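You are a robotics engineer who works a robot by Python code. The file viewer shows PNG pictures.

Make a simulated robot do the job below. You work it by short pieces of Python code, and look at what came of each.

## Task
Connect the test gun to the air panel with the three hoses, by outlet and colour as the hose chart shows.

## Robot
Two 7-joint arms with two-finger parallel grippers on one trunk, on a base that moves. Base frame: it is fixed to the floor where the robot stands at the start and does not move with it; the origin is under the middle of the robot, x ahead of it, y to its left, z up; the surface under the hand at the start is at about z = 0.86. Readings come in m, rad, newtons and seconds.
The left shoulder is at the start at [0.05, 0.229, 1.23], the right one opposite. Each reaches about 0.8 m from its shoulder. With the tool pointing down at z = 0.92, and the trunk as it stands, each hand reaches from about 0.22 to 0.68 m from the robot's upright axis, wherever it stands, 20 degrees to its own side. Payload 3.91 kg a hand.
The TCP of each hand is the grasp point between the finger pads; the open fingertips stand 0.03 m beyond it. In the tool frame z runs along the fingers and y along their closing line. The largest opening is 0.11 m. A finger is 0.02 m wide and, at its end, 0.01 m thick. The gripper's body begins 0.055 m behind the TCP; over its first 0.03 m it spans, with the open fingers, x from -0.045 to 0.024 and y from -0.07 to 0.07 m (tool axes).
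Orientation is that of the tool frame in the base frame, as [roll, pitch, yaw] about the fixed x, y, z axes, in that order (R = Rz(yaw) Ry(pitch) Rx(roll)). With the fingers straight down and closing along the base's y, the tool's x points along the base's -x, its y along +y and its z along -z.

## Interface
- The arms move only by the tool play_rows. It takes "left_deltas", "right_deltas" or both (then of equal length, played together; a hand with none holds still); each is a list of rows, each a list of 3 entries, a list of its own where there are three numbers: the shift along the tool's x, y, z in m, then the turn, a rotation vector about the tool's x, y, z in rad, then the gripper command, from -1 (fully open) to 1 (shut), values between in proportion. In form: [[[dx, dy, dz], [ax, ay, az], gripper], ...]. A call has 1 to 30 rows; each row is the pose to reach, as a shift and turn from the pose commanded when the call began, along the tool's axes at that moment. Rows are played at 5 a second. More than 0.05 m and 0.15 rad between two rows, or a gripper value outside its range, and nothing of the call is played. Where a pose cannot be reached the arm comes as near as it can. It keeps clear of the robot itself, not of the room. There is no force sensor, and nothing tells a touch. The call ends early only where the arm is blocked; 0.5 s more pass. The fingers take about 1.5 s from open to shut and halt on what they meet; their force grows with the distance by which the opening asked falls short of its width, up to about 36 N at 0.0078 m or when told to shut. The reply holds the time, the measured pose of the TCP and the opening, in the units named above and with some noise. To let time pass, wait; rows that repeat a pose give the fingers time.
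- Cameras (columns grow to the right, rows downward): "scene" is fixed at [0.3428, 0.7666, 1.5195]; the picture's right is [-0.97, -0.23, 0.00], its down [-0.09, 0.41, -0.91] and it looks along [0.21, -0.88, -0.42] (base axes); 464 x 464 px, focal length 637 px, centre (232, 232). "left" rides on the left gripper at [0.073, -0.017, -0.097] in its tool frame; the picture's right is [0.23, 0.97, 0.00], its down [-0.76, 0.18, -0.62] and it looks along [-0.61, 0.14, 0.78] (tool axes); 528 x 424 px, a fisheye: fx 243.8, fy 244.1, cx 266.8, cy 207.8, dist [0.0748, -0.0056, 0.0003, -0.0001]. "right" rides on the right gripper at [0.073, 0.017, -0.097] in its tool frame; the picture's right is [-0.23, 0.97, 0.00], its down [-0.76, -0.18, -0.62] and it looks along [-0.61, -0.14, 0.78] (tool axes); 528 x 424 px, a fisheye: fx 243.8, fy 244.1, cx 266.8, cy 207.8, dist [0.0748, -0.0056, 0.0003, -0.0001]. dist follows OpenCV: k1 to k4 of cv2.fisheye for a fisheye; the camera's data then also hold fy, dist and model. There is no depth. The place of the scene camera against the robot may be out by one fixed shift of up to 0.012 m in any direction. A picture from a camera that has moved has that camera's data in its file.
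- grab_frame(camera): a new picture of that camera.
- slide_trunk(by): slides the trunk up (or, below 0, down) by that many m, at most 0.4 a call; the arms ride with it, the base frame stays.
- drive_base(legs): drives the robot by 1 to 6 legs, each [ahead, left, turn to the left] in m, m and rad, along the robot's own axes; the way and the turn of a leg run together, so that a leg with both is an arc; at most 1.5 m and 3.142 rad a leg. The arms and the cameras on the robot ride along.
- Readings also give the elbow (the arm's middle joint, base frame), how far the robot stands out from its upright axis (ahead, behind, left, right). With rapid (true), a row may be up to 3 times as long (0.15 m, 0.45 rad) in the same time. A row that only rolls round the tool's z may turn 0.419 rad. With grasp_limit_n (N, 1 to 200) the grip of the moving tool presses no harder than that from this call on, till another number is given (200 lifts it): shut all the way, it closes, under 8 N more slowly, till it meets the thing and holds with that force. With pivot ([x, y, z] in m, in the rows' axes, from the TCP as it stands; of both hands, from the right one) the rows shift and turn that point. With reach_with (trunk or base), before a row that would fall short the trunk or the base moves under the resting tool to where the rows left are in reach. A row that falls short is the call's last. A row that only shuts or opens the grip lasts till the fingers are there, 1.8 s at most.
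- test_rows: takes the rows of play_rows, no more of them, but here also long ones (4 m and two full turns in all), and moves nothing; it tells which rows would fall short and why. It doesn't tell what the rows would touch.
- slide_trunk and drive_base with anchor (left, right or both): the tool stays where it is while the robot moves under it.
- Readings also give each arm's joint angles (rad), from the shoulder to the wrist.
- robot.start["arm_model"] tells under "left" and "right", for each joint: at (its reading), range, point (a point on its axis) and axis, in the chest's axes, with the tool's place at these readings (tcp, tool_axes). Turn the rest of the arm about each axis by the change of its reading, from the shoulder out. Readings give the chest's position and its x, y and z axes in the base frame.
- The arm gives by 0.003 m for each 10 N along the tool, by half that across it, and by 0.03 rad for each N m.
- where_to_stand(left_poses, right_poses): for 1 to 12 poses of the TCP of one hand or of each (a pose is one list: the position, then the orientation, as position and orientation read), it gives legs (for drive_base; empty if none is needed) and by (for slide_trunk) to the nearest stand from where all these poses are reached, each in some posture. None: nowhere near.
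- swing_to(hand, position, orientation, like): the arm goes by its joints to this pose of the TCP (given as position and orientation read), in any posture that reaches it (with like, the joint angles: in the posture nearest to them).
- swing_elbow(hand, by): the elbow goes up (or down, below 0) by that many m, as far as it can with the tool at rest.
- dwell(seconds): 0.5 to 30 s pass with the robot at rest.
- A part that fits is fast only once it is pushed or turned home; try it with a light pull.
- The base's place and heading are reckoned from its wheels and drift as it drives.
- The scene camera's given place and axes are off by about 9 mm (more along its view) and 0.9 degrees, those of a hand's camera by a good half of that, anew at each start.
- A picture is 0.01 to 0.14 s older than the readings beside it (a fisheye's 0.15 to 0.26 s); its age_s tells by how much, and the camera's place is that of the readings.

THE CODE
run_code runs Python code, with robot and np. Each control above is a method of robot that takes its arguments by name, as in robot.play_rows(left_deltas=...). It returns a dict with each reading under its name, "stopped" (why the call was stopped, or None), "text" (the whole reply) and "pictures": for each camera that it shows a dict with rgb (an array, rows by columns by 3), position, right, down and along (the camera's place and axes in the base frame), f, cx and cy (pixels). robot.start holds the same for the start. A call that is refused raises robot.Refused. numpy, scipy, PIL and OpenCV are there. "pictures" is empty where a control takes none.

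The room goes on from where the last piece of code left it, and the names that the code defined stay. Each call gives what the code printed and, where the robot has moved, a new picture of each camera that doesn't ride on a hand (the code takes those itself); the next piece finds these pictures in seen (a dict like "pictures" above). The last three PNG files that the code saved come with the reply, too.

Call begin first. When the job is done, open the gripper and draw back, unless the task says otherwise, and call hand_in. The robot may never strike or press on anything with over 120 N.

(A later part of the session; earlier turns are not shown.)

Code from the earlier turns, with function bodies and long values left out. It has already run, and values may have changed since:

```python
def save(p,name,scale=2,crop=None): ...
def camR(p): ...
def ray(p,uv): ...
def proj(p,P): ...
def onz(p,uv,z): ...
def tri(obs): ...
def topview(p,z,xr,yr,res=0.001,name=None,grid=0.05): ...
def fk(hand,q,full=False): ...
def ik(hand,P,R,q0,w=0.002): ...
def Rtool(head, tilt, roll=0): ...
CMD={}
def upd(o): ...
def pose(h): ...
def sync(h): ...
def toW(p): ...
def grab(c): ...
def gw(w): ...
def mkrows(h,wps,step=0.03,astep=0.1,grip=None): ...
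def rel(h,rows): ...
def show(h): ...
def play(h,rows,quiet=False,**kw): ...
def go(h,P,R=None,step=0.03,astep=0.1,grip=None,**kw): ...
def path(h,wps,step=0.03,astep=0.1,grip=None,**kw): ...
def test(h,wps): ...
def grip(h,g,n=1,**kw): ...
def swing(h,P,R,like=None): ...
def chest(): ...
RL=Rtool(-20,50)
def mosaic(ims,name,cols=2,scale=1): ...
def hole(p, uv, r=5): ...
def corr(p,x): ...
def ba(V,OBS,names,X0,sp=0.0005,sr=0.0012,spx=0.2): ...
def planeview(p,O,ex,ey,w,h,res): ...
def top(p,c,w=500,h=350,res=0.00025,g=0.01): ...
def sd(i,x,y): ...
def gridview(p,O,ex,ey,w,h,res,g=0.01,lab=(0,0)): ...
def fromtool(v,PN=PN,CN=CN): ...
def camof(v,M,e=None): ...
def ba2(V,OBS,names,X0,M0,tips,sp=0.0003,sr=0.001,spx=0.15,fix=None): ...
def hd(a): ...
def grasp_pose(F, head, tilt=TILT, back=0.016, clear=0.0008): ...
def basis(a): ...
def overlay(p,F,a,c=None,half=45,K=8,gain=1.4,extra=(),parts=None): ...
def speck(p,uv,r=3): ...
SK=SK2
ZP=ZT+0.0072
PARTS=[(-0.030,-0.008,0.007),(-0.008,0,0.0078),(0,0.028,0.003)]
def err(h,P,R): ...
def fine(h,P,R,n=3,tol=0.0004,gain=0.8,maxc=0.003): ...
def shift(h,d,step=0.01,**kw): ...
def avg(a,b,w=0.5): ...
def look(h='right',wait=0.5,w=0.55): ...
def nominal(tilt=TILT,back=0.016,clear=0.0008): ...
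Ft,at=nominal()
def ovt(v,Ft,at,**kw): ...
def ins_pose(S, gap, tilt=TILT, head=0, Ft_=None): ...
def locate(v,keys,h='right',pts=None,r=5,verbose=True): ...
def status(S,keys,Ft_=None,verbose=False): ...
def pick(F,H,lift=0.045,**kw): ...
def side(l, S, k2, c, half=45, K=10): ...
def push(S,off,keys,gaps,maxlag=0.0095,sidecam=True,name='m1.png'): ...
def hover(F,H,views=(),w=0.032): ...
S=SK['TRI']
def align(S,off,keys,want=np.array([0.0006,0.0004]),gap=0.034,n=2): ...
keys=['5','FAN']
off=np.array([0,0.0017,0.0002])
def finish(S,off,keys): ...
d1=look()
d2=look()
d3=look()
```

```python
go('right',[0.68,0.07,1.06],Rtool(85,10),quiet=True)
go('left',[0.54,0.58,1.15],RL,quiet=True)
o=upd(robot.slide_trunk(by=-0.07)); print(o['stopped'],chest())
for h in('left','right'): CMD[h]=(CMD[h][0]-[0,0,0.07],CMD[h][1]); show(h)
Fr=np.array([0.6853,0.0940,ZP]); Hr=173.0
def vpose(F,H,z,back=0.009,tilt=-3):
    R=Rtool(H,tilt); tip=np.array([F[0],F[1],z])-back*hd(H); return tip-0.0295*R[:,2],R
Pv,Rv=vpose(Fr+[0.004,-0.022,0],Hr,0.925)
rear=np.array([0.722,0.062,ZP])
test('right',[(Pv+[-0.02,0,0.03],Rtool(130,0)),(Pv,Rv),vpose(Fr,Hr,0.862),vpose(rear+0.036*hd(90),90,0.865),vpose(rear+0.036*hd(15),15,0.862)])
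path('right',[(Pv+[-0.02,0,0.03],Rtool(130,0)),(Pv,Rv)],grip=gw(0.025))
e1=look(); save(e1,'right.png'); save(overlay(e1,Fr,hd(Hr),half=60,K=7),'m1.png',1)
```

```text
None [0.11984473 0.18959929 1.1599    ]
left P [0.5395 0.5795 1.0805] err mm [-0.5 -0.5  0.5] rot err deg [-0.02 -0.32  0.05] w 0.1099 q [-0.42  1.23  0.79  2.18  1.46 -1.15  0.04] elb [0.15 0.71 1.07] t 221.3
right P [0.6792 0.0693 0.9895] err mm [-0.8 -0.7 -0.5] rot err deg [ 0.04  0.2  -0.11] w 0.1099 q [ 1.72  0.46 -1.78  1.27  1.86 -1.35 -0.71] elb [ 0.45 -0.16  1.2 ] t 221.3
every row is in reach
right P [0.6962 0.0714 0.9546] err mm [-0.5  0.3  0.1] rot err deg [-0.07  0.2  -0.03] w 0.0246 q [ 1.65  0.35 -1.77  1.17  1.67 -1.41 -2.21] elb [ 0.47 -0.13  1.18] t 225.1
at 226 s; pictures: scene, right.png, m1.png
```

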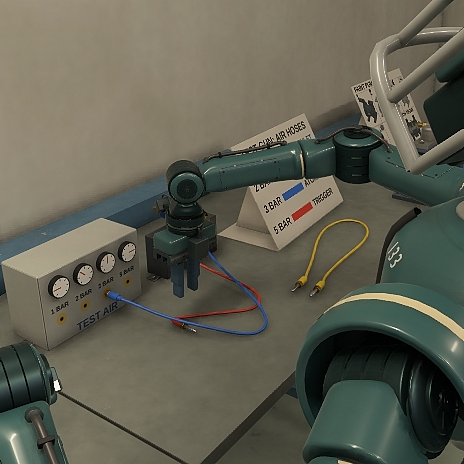

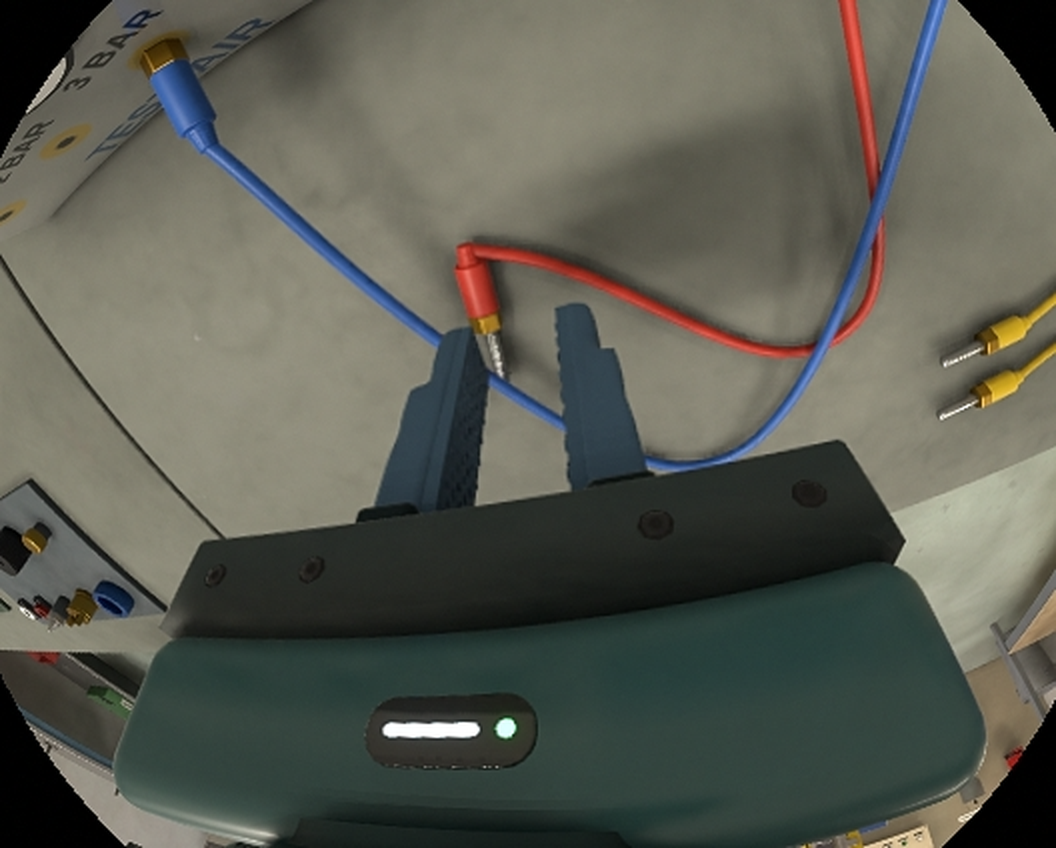

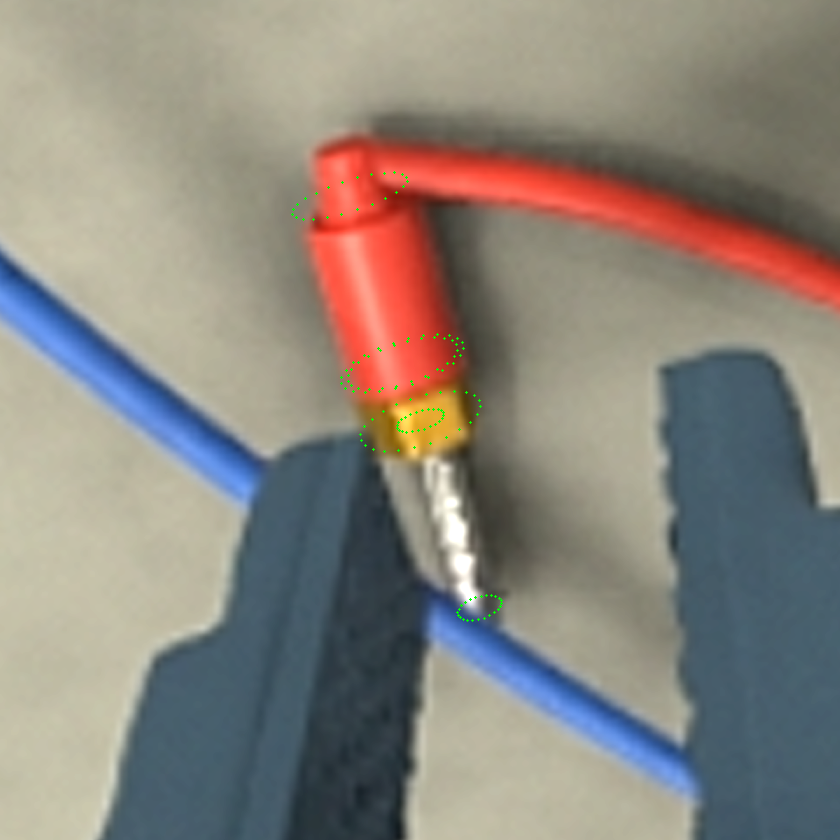

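```python
Fr=np.array([0.6838,0.0942,ZP])
go('right',*vpose(Fr+[0.004,-0.022,0],Hr,0.8775),step=0.008)
e0=look()
go('right',*vpose(Fr,Hr,0.8775),step=0.004)
e1=look(); save(e1,'right.png'); mosaic([overlay(e,Fr,hd(Hr),half=60,K=6) for e in(e0,e1)],'m1.png',2,1)
```

```text
right P [0.695  0.0712 0.9064] err mm [-0.2 -0.1 -0.6] rot err deg [-0.03  0.02 -0.08] w 0.0246 q [ 1.57  0.34 -1.8   1.16  1.62 -1.34 -2.2 ] elb [ 0.46 -0.12  1.15] t 227.2
right P [0.6896 0.0948 0.908 ] err mm [-1.6  1.5  1. ] rot err deg [-0.03  0.02 -0.08] w 0.0246 q [ 1.57  0.29 -1.79  1.14  1.62 -1.34 -2.16] elb [ 0.47 -0.11  1.16] t 229.3
at 230 s; pictures: scene, right.png, m1.png
```

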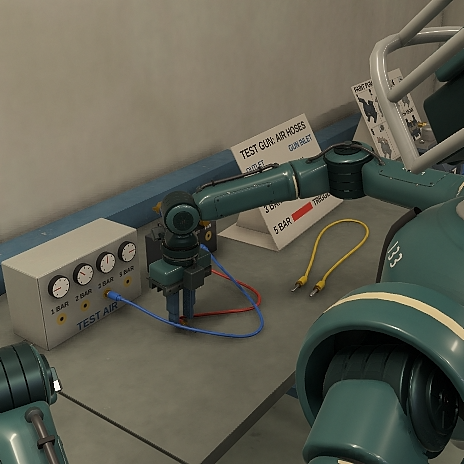

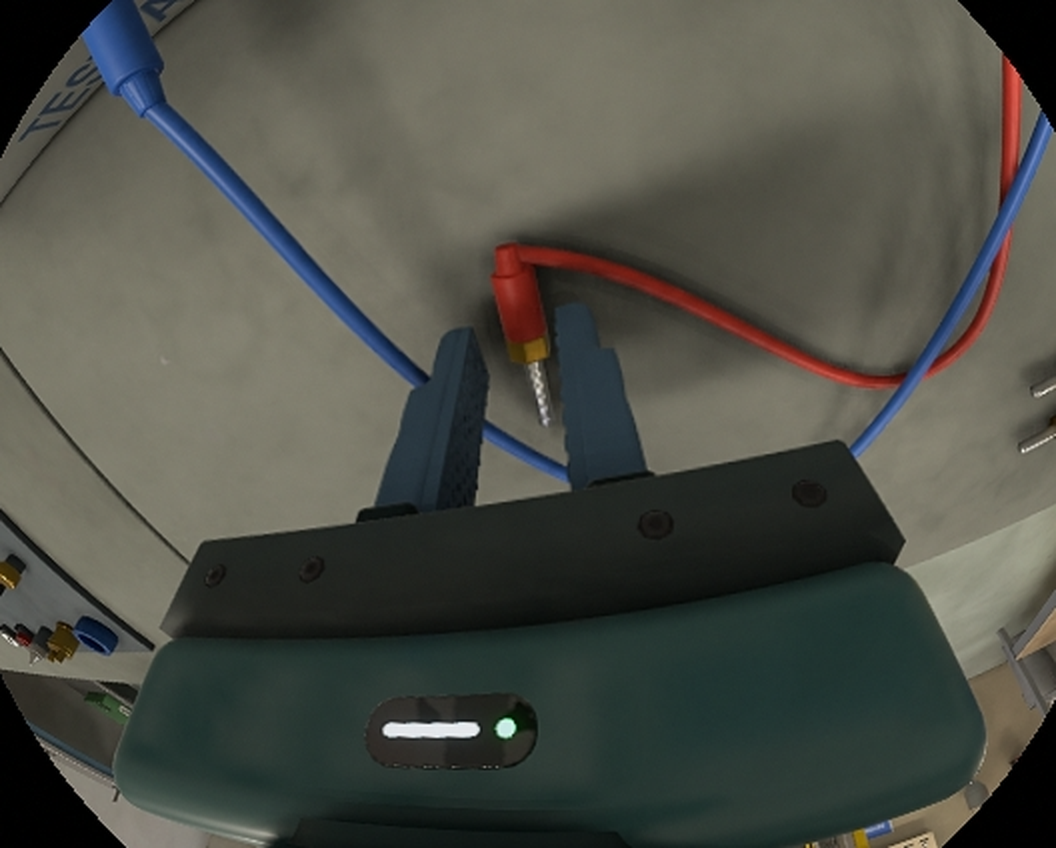

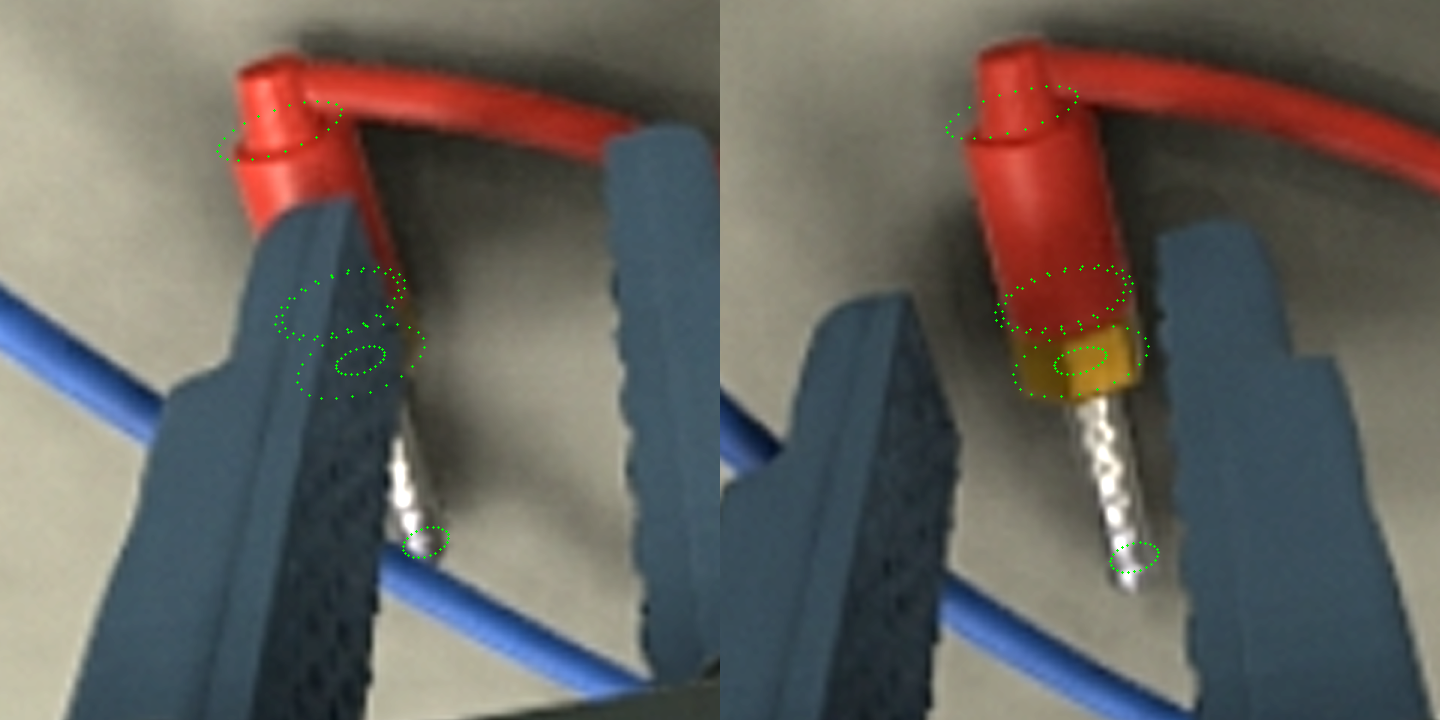

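```python
go('right',*vpose(Fr,Hr,0.8618),step=0.004)
grip('right',gw(0.017),2,quiet=True); grip('right',1.0,3)
g0=look()
shift('right',[0,0,0.003],quiet=True)
rear=np.array([0.718,0.058,ZP])
wps=[vpose(rear+0.036*hd(h),h,0.865) for h in (173,150,130,110,90)]
path('right',wps,step=0.008,astep=0.08)
g1=look()
rear2=np.array([0.718,0.066,ZP])
wps=[vpose(rear+(rear2-rear)*(90-h)/70+0.036*hd(h),h,0.865) for h in (70,50,35,20)]
path('right',wps,step=0.008,astep=0.08)
g2=look()
mosaic([g['rgb'][:300] for g in(g0,g1,g2)],'m1.png',2,1.4)
```

```text
right P [0.6911 0.0942 0.8906] err mm [-0.1  0.9 -0.7] rot err deg [-0.14  0.04 -0.09] w 0.0246 q [ 1.54  0.28 -1.82  1.13  1.61 -1.3  -2.17] elb [ 0.47 -0.11  1.15] t 230.8
right P [0.691  0.0945 0.8905] err mm [-0.2  1.2 -0.8] rot err deg [-0.14  0.04 -0.09] w 0.0134 q [ 1.54  0.28 -1.82  1.13  1.61 -1.3  -2.17] elb [ 0.47 -0.11  1.15] t 232.6
right P [0.7169 0.0867 0.8941] err mm [-1.1  0.2 -0.4] rot err deg [0.08 0.21 0.06] w 0.0134 q [ 1.5   0.16 -1.78  0.84  1.63 -1.4  -0.89] elb [ 0.48 -0.07  1.14] t 238.9
right P [0.7431 0.075  0.8925] err mm [-1.8 -0.8 -2. ] rot err deg [-0.1   0.   -0.18] w 0.0134 q [ 1.48  0.01 -1.78  0.45  1.73 -1.44  0.09] elb [ 0.48 -0.02  1.13] t 243.7
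at 244 s; pictures: scene, m1.png
```

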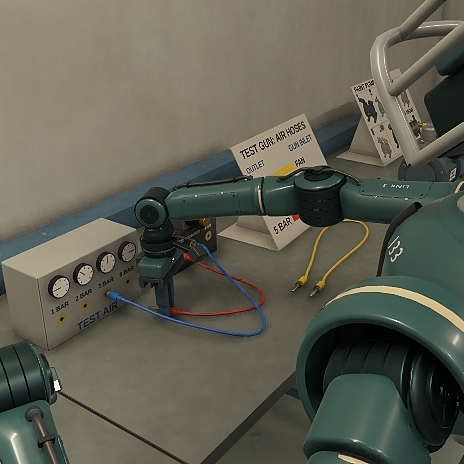

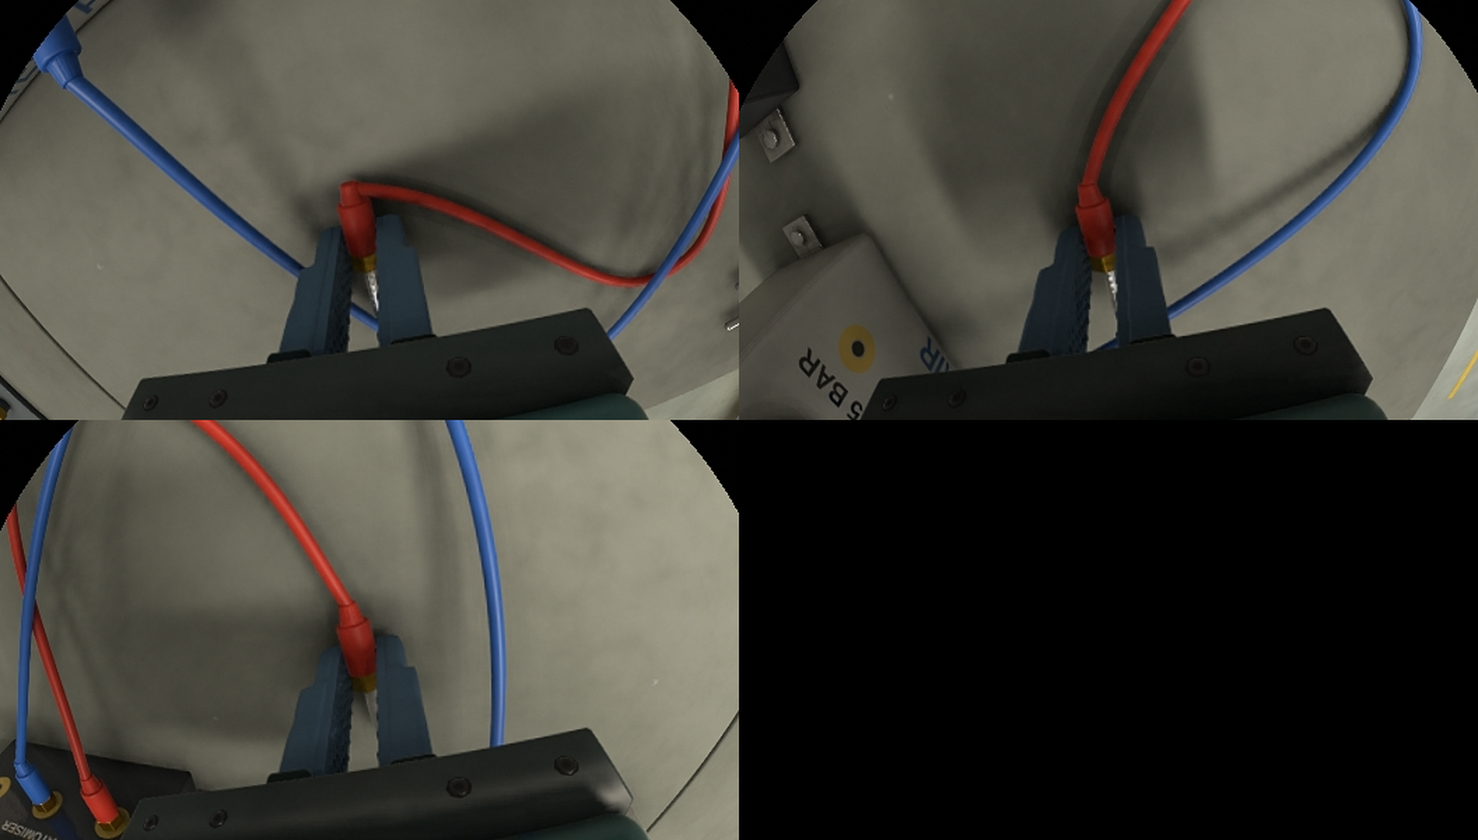

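```python
F=rear2+0.036*hd(20)
go('right',*vpose(F,20,0.862),step=0.002)
grip('right',gw(0.018),2,quiet=True); grip('right',gw(0.028),2,quiet=True)
d1=look()
shift('right',[0,0,0.06],step=0.01)
d2=look()
go('right',[0.715,0.065,0.965],Rtool(20,33),grip=gw(0.05))
d3=look(); save(d3,'right.png')
mosaic([top(v,[0.745,0.075,ZP],500,560) for v in (d1,d2,d3)],'m1.png',3,1)
```

```text
right P [0.7442 0.0754 0.8915] err mm [-0.6 -0.4  0. ] rot err deg [-0.1   0.   -0.18] w 0.0134 q [ 1.47  0.01 -1.78  0.44  1.72 -1.44  0.08] elb [ 0.48 -0.02  1.13] t 244.8
right P [0.7437 0.0745 0.9506] err mm [-1.1 -1.2 -0.9] rot err deg [-0.13 -0.07 -0.23] w 0.0281 q [ 1.57  0.06 -1.74  0.56  1.72 -1.54  0.14] elb [ 0.48 -0.04  1.16] t 249.0
right P [0.7132 0.0642 0.9649] err mm [-1.8 -0.8 -0.1] rot err deg [ 0.05 -0.23  0.2 ] w 0.0503 q [ 1.65  0.61 -1.81  1.59  1.22 -0.93  0.79] elb [ 0.43 -0.2   1.18] t 251.3
at 252 s; pictures: scene, right.png, m1.png
```

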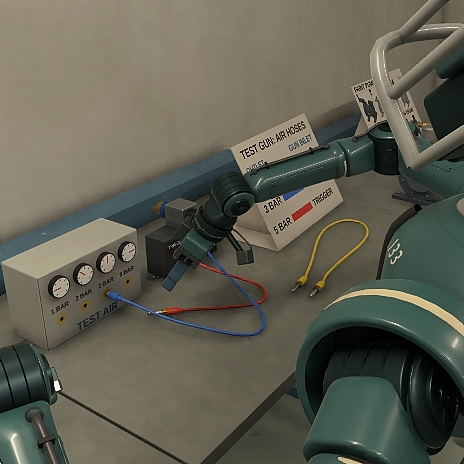

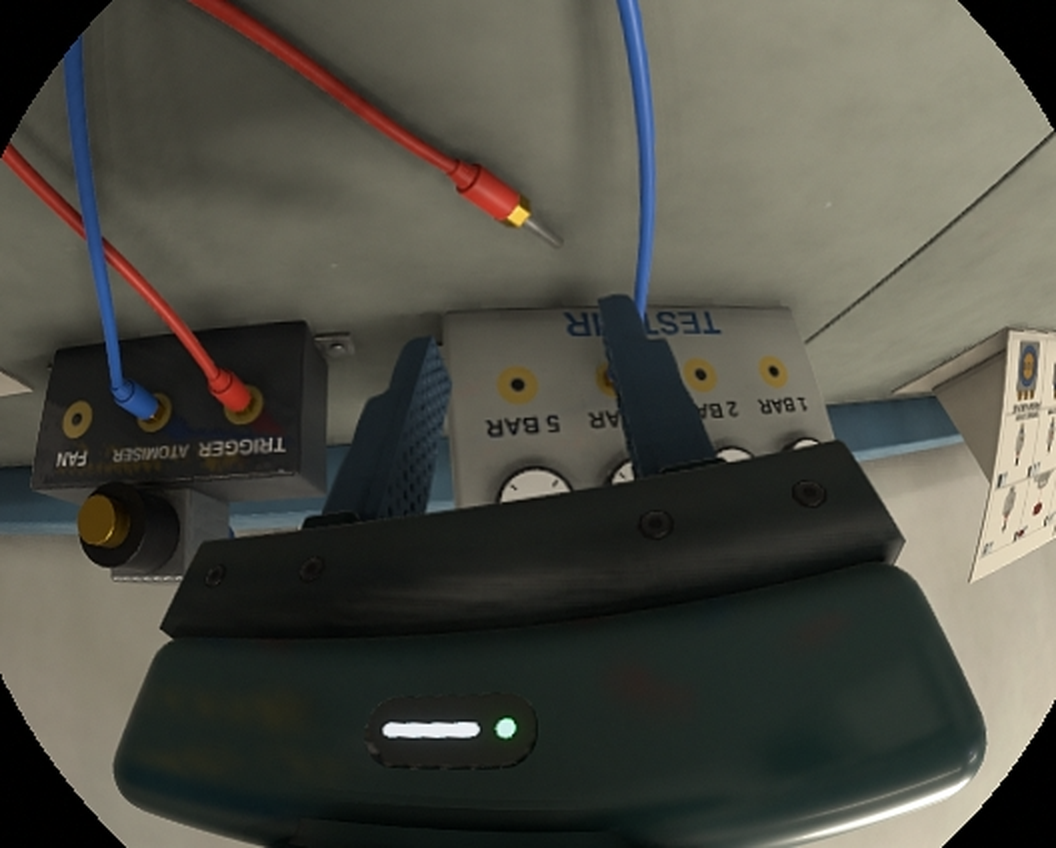

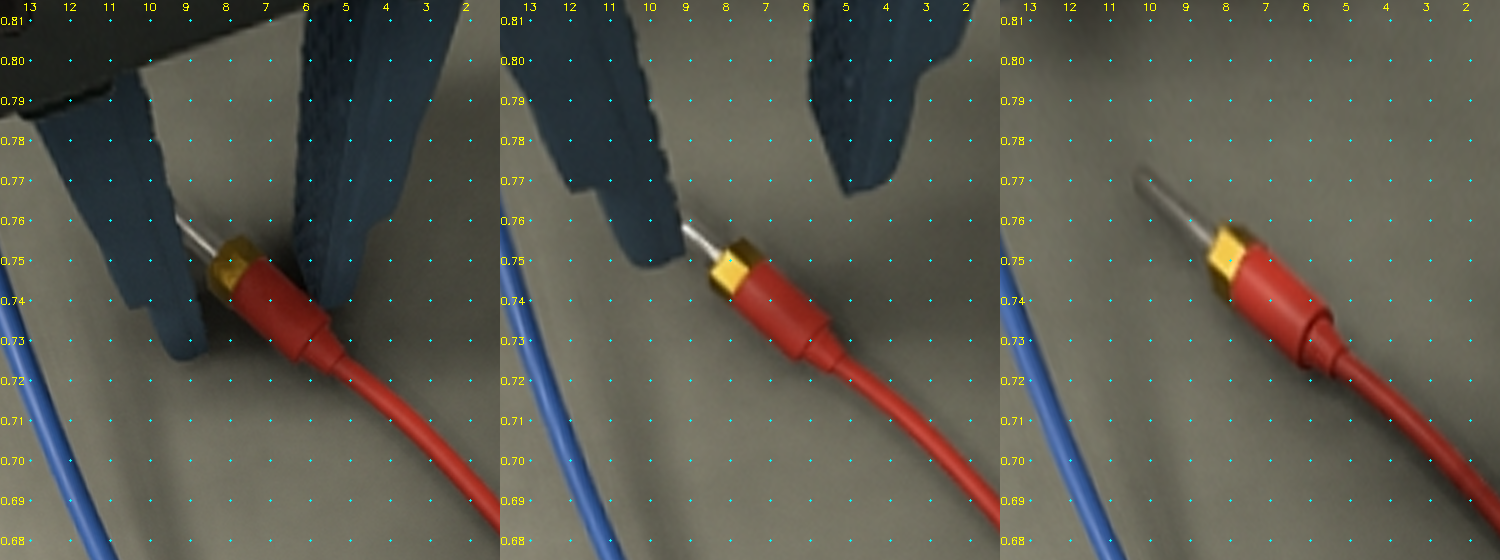

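```python
F=[0.7518,0.0815,ZP]; H=46
e1=hover(F,H,(d2,d3))
```

```text
every row is in reach
right P [0.7277 0.0578 0.9102] err mm [-1.3 -0.   0.1] rot err deg [ 0.15 -0.18  0.05] w 0.0324 q [ 1.46  0.63 -1.74  1.38  1.56 -0.72 -0.06] elb [ 0.43 -0.21  1.14] t 254.6
at 255 s; pictures: scene, m1.png
```

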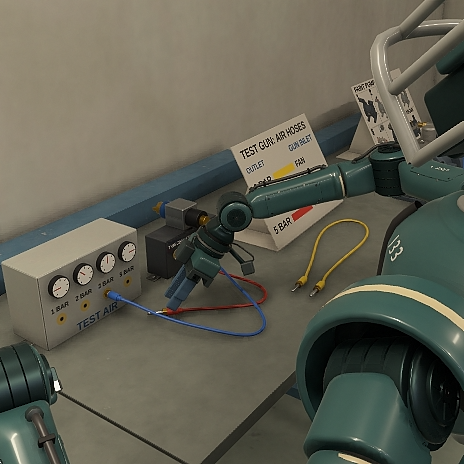

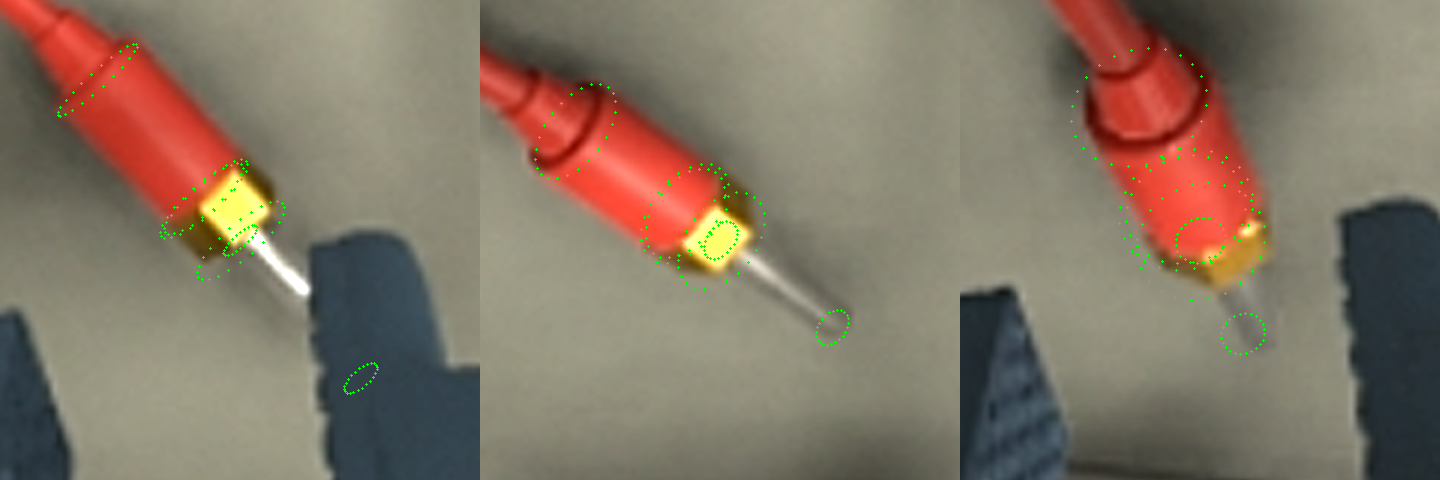

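```python
F=[0.7505,0.0815,ZP]; H=46
u=pick(F,H,lift=0.04)
S=SK['5']; off=np.array([0,0.0012,0.0003])
path('right',[ins_pose(S+off,0.065)],step=0.012,astep=0.06)
go('right',*ins_pose(S+off,0.036),step=0.008)
keys=['2','FAN']
c=status(S,keys); save(c,'right.png'); save(ovt(c,Ft,at,half=35,K=10),'m2.png',1)
```

```text
right P [0.7263 0.058  0.8907] err mm [-1.4  0.2  0.6] rot err deg [ 0.16 -0.26  0.01] w 0.0324 q [ 1.42  0.62 -1.74  1.37  1.54 -0.69 -0.06] elb [ 0.43 -0.21  1.13] t 256.4
right P [0.7266 0.0582 0.8907] err mm [-1.   0.4  0.6] rot err deg [ 0.23 -0.26 -0.01] w 0.0127 q [ 1.42  0.62 -1.74  1.37  1.54 -0.68 -0.06] elb [ 0.43 -0.2   1.13] t 258.7
right P [0.7264 0.0588 0.9306] err mm [-1.3  1.   0.5] rot err deg [ 0.12 -0.14 -0.06] w 0.0127 q [ 1.48  0.65 -1.7   1.41  1.56 -0.77 -0.04] elb [ 0.43 -0.21  1.15] t 260.4
right P [0.7342 0.0889 0.9315] err mm [-0.8  1.2 -1.3] rot err deg [ 0.12 -0.01 -0.33] w 0.0127 q [ 1.56  0.43 -1.8   1.46  0.99 -1.08  1.25] elb [ 0.46 -0.15  1.16] t 264.2
right P [0.764  0.0877 0.9322] err mm [-0.   0.1 -0.6] rot err deg [ 0.03 -0.01 -0.28] w 0.0127 q [ 1.54  0.37 -1.78  1.31  1.03 -1.04  1.15] elb [ 0.47 -0.13  1.15] t 265.4
cmd [-36.    1.2   0.3] seen [-37.5   1.2  -0.5] read [-36.2   1.2  -0.4] rot [ 0.09 -0.11 -0.2 ] w 0.0127 res 0.01
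at 266 s; pictures: scene, m1.png, right.png, m2.png
```

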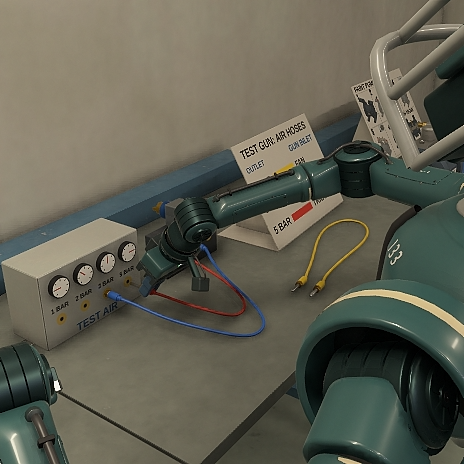

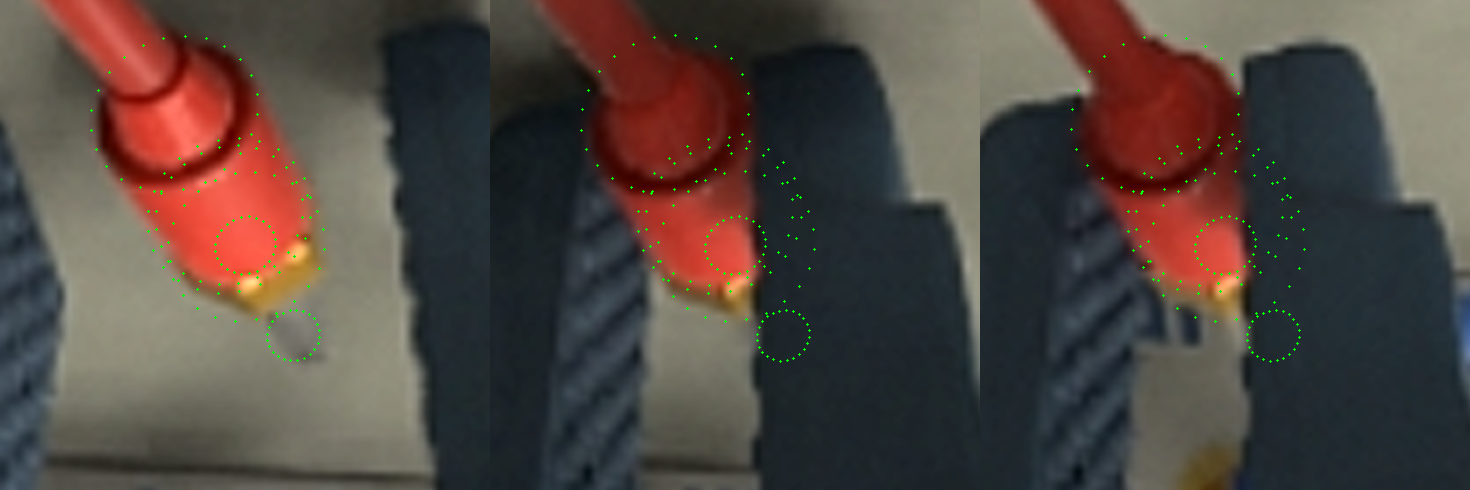

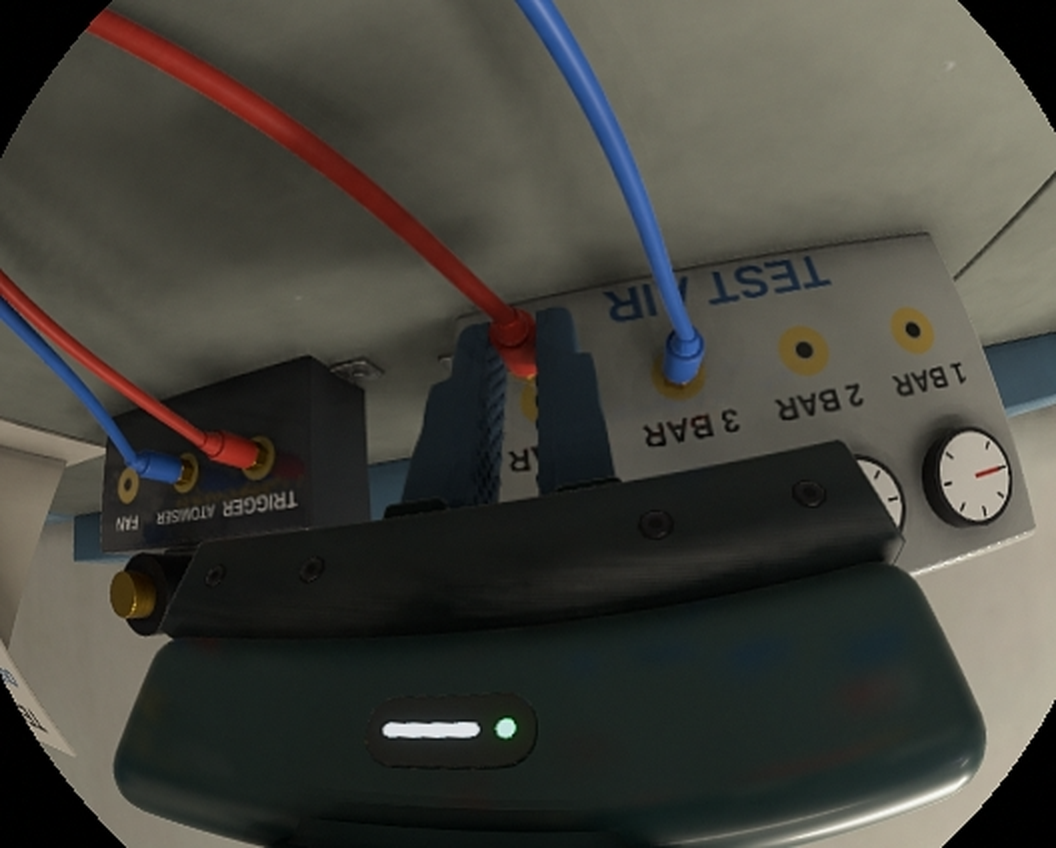

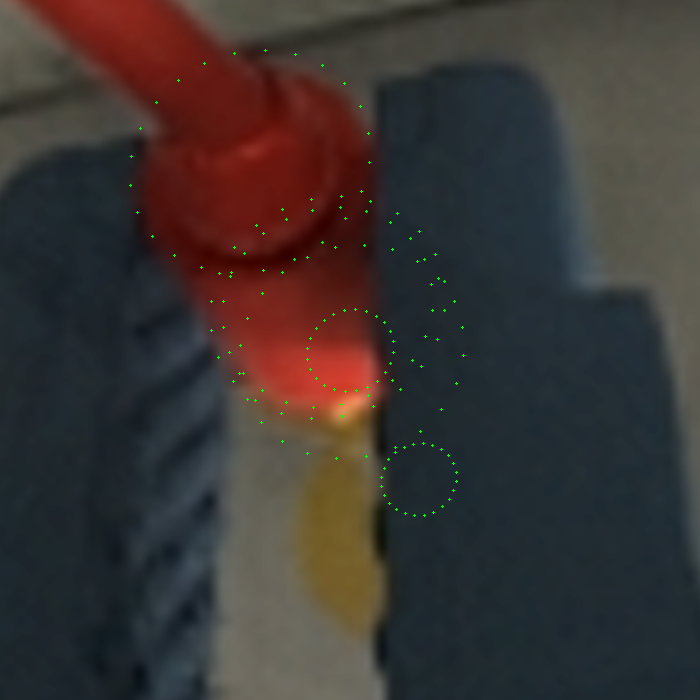

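```python
keys=['2','1']
off=np.array([0,0.0008,0.0011])
c=push(S,off,keys,(0.033,0.024,0.014,0.006,0.0,-0.004,-0.006,-0.008),sidecam=False,maxlag=0.010)
```

```text
cmd [-33.    0.8   1.1] seen [-34.2   1.2   1.2] read [-33.5   1.5   1.7] rot [ 0.1  -0.11 -0.19] w 0.0127 res 0.04
cmd [-24.    0.8   1.1] seen [-24.7   0.9   0.4] read [-24.8   2.3   0.5] rot [ 0.18 -0.01 -0.09] w 0.0127 res 0.06
cmd [-14.    0.8   1.1] seen [-17.1   0.9   0.9] read [-17.4   1.8   1.9] rot [ 0.03  0.12 -0.15] w 0.0127 res 0.01
cmd [-6.   0.8  1.1] seen [-11.9   1.    0.8] read [-11.3   0.4   1.4] rot [ 0.02  0.52 -0.08] w 0.0127 res 0.01
cmd [0.  0.8 1.1] seen [-7.3  1.   0.6] read [-6.3  0.7  1.5] rot [-0.03  0.52 -0.1 ] w 0.0127 res 0.03
cmd [4.  0.8 1.1] seen [-3.1  1.1  0.5] read [-2.4  1.   0.7] rot [-0.19  0.69 -0.08] w 0.0127 res 0.02
cmd [6.  0.8 1.1] seen [-2.6  0.7  0.7] read [-2.6  1.5  0.4] rot [-0.27  0.68 -0.3 ] w 0.0127 res 0.04
cmd [8.  0.8 1.1] seen [-0.4  1.1  0.4] read [ 1.3  2.1 -0.1] rot [-0.27  0.86 -0.13] w 0.0127 res 0.07
at 276 s; pictures: scene
```

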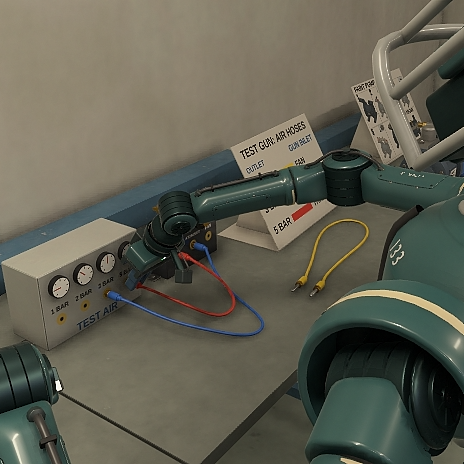

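```python
c=push(S,off,keys,(-0.0095,),sidecam=False,maxlag=0.011)
finish(S,off,keys)
go('right',[0.72,0.04,0.99],Rtool(-10,25),grip=-1.0)
b=look(); c=locate(b,['2','1'])
mosaic([overlay(c,SK[k]-[0.001,0,0],[1,0,0],half=30,K=8,parts=PARTS[:2],gain=2) for k in('3','5','TRI')],'m1.png',3,1)
go('right',[0.57,-0.2,1.06],Rtool(0,0))
f1=look(); save(f1,'right.png')
save(top(f1,[0.62,-0.2,ZP],1300,700,res=0.0006,g=0.05),'m2.png',1)
```

```text
cmd [9.5 0.8 1.1] seen [-0.2  1.1  0.4] read [ 1.4  2.1 -0.1] rot [-0.33  0.86 -0.09] w 0.0127 res 0.07
cmd [-1.   0.8  1.1] seen [-0.9  0.8  0.5] read [0.6 1.1 1.1] rot [-0.16 -0.17 -0.17] w 0.0127 res 0.04
cmd [-4.   0.8  1.1] seen [-0.4  0.9  0.1] read [0.5 1.2 0.9] rot [-0.11 -0.34  0.05] w 0.0127 res 0.02
cmd [5.  0.8 1.1] seen [-0.7  0.9  0.6] read [0.5 1.2 1.3] rot [-0.38  0.4  -0.24] w 0.0127 res 0.04
right P [0.7245 0.0877 1.0019] err mm [-1.5  0.5 -1.7] rot err deg [-0.12 -0.06 -0.38] w 0.03 q [ 1.69  0.46 -1.74  1.54  1.11 -1.19  1.21] elb [ 0.45 -0.16  1.19] t 285.3
right P [0.7182 0.0416 0.9889] err mm [-1.8  1.6 -1.1] rot err deg [ 0.03  0.01 -0.25] w 0.0985 q [ 1.66  0.51 -1.72  1.46  1.25 -1.29  1.19] elb [ 0.45 -0.18  1.19] t 286.3
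locate corr mm [ 0.13 -0.17 -0.1 ] deg [-0.02  0.   -0.03] res [ 0.01 -0.   -0.01  0.  ]
right P [ 0.5692 -0.1995  1.0602] err mm [-0.8  0.5  0.2] rot err deg [-0.03 -0.11 -0.01] w 0.1103 q [ 1.79  1.19 -1.6   1.67  1.67 -1.74  0.49] elb [ 0.3  -0.32  1.2 ] t 289.4
at 290 s; pictures: scene, m1.png, right.png, m2.png
```

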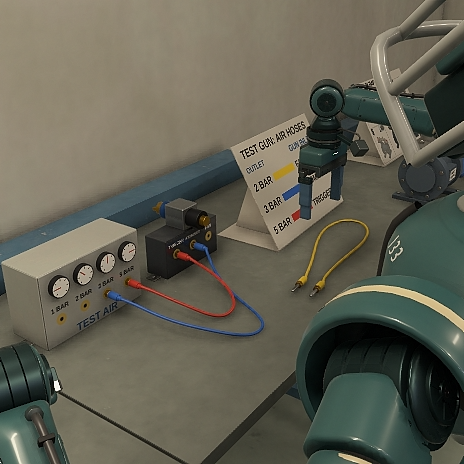

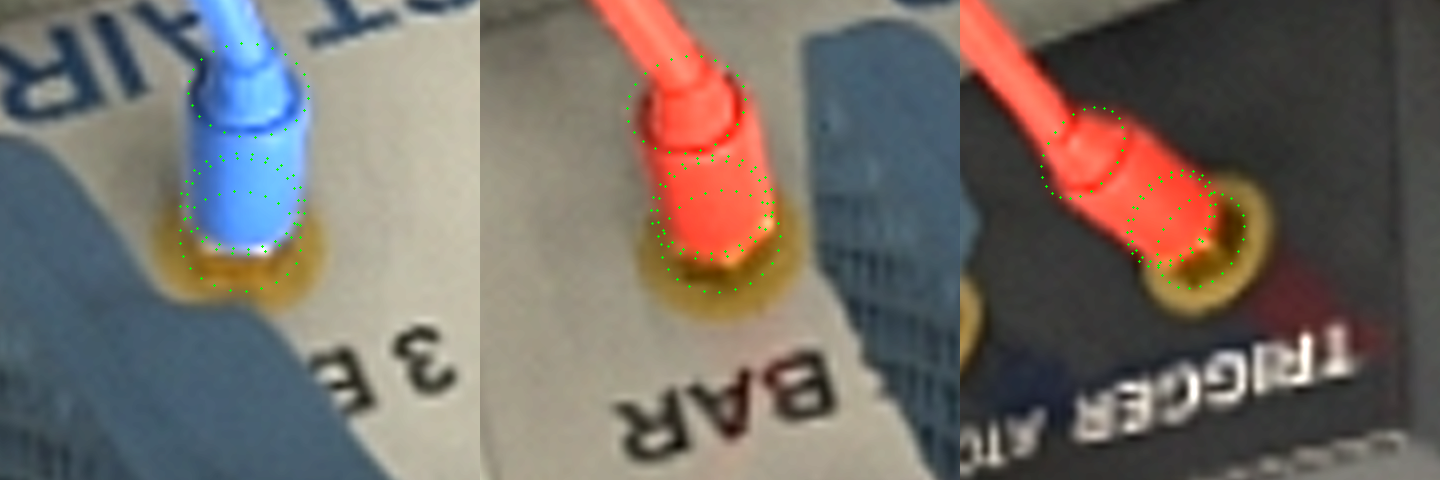

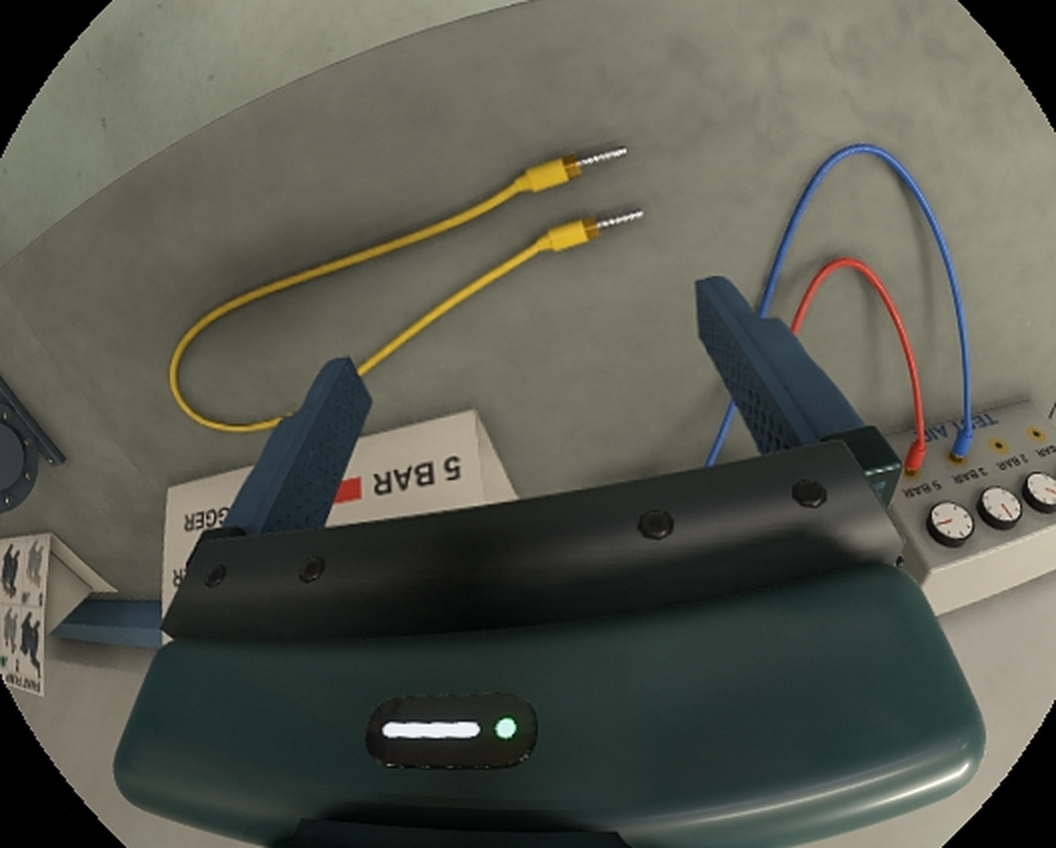

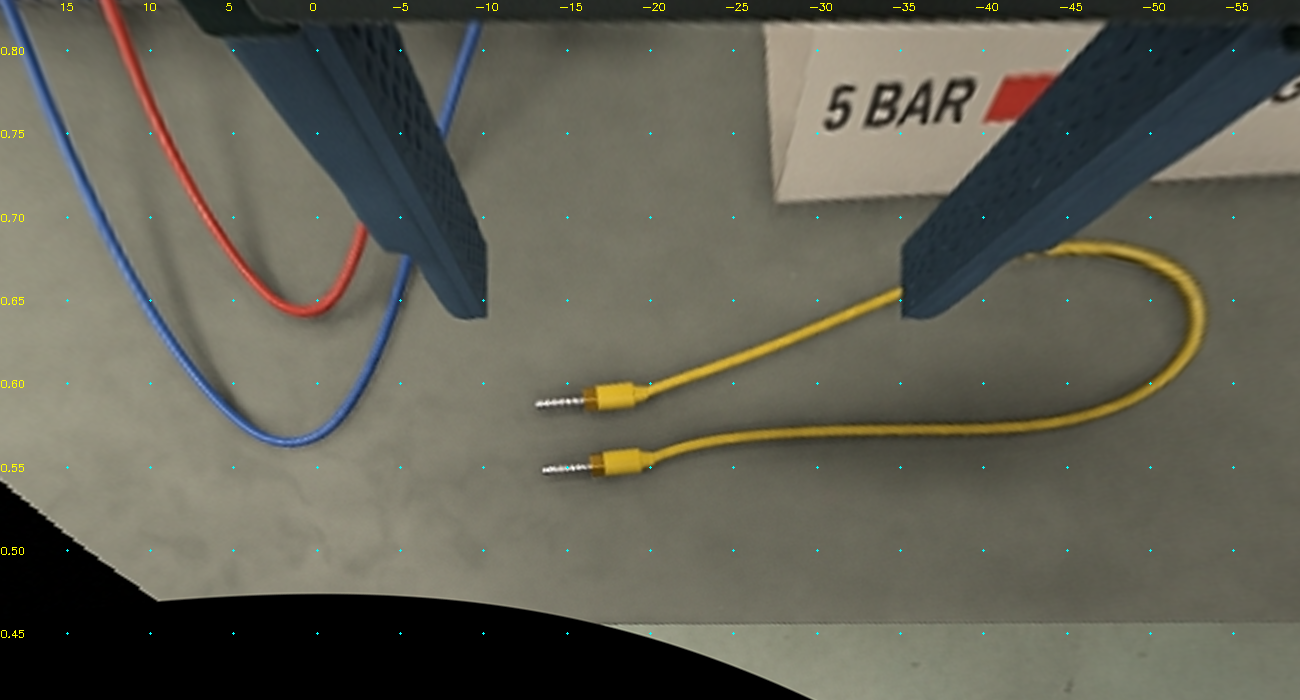

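```python
go('right',[0.59,-0.17,0.99],Rtool(10,8))
d1=look()
test('right',[([0.59,-0.195,0.97],Rtool(96,33)),grasp_pose([0.59,-0.16],96)])
go('right',[0.59,-0.195,0.97],Rtool(96,33))
d2=look()
mosaic([top(d1,[0.575,-0.165,ZP],700,500),top(d2,[0.575,-0.165,ZP],700,500)],'m1.png',2,1)
```

```text
right P [ 0.5892 -0.1688  0.9896] err mm [-0.8  1.2 -0.4] rot err deg [-0.19  0.24 -0.23] w 0.1103 q [ 1.64  1.18 -1.62  1.77  1.54 -1.45  0.41] elb [ 0.3  -0.32  1.17] t 290.9
every row is in reach
right P [ 0.5887 -0.1943  0.9705] err mm [-1.3  0.7  0.5] rot err deg [-0.17  0.01  0.1 ] w 0.1103 q [ 1.43  1.19 -1.5   1.34  2.11 -1.48 -1.58] elb [ 0.3  -0.32  1.15] t 295.0
at 295 s; pictures: scene, m1.png
```

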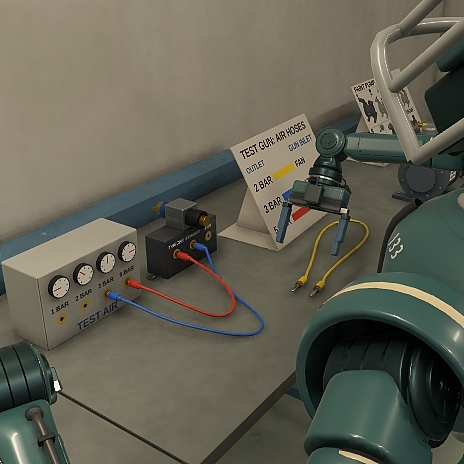

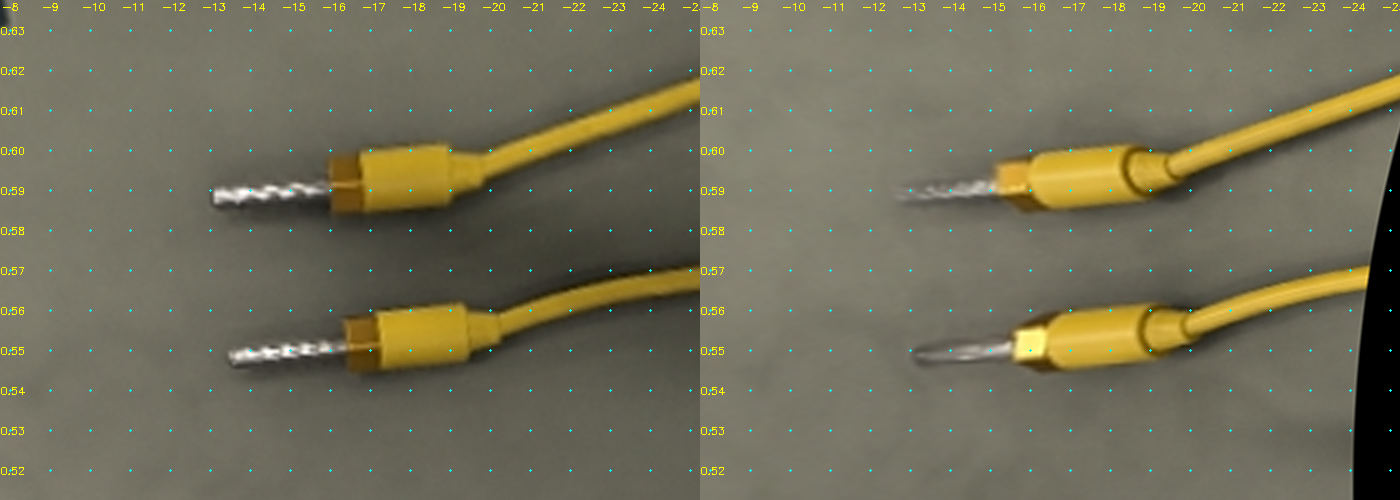

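```python
F=[0.5913,-0.1592,ZP]; H=95.3
e1=hover(F,H,(d1,d2),w=0.030)
```

```text
every row is in reach
right P [ 0.5932 -0.1903  0.9087] err mm [-1.1  1.6 -1.4] rot err deg [-0.22 -0.05  0.19] w 0.0305 q [ 1.29  1.13 -1.5   1.25  2.14 -1.38 -1.68] elb [ 0.31 -0.31  1.13] t 298.0
at 299 s; pictures: scene, m1.png
```

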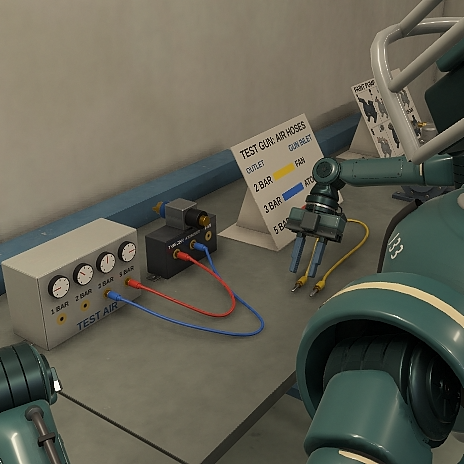

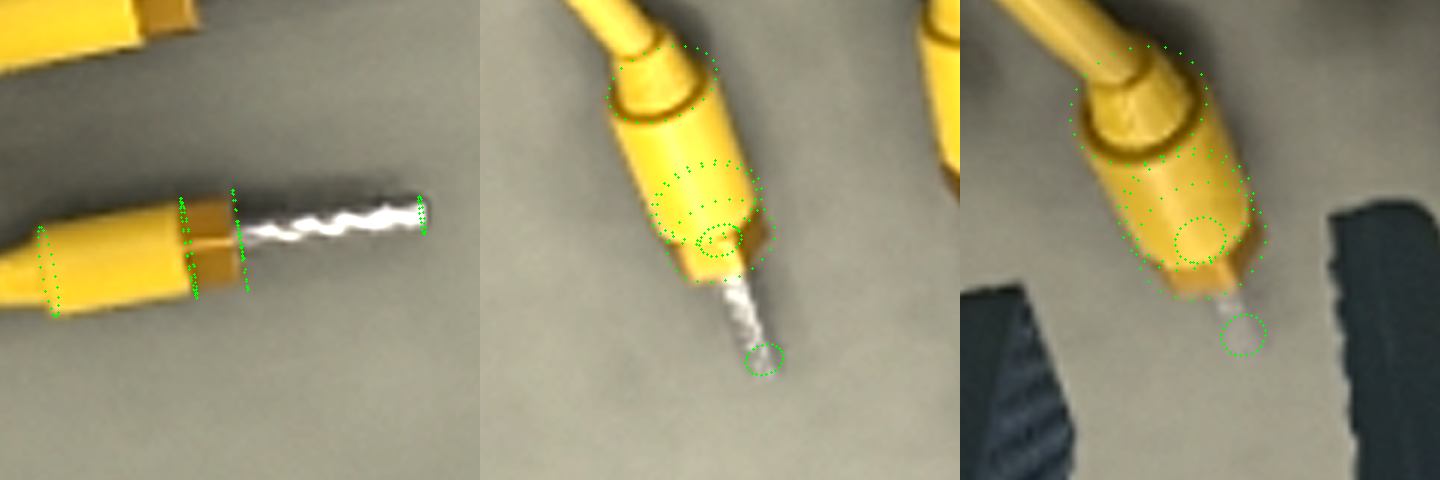

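```python
u=pick(F,H,lift=0.045)
S=SK['FAN']; off=np.array([0,0.0015,0.0006])
path('right',[([0.64,-0.13,0.94],Rtool(60,35)),([0.69,-0.14,0.94],Rtool(20,35)),ins_pose(S+off,0.07)],step=0.012,astep=0.06)
b=look(); save(b,'right.png')
```

```text
right P [ 0.5936 -0.1908  0.8917] err mm [-0.7  1.2  1.6] rot err deg [0.01 0.03 0.23] w 0.0304 q [ 1.25  1.12 -1.5   1.22  2.14 -1.35 -1.71] elb [ 0.31 -0.31  1.12] t 299.6
right P [ 0.5938 -0.1912  0.8917] err mm [-0.5  0.8  1.6] rot err deg [0.01 0.03 0.23] w 0.0125 q [ 1.31  1.12 -1.58  1.23  2.17 -1.34 -1.72] elb [ 0.31 -0.31  1.13] t 301.9
right P [ 0.5934 -0.192   0.9349] err mm [-0.9 -0.  -0.2] rot err deg [0.01 0.03 0.23] w 0.0125 q [ 1.38  1.16 -1.54  1.28  2.15 -1.42 -1.64] elb [ 0.31 -0.32  1.14] t 304.2
right P [ 0.7284 -0.1686  0.9336] err mm [-1.6  0.8  0. ] rot err deg [-0.02  0.11 -0.19] w 0.0125 q [ 1.53  0.99 -1.75  1.49  1.19 -0.84  0.68] elb [ 0.35 -0.29  1.15] t 311.5
at 312 s; pictures: scene, m1.png, right.png
```

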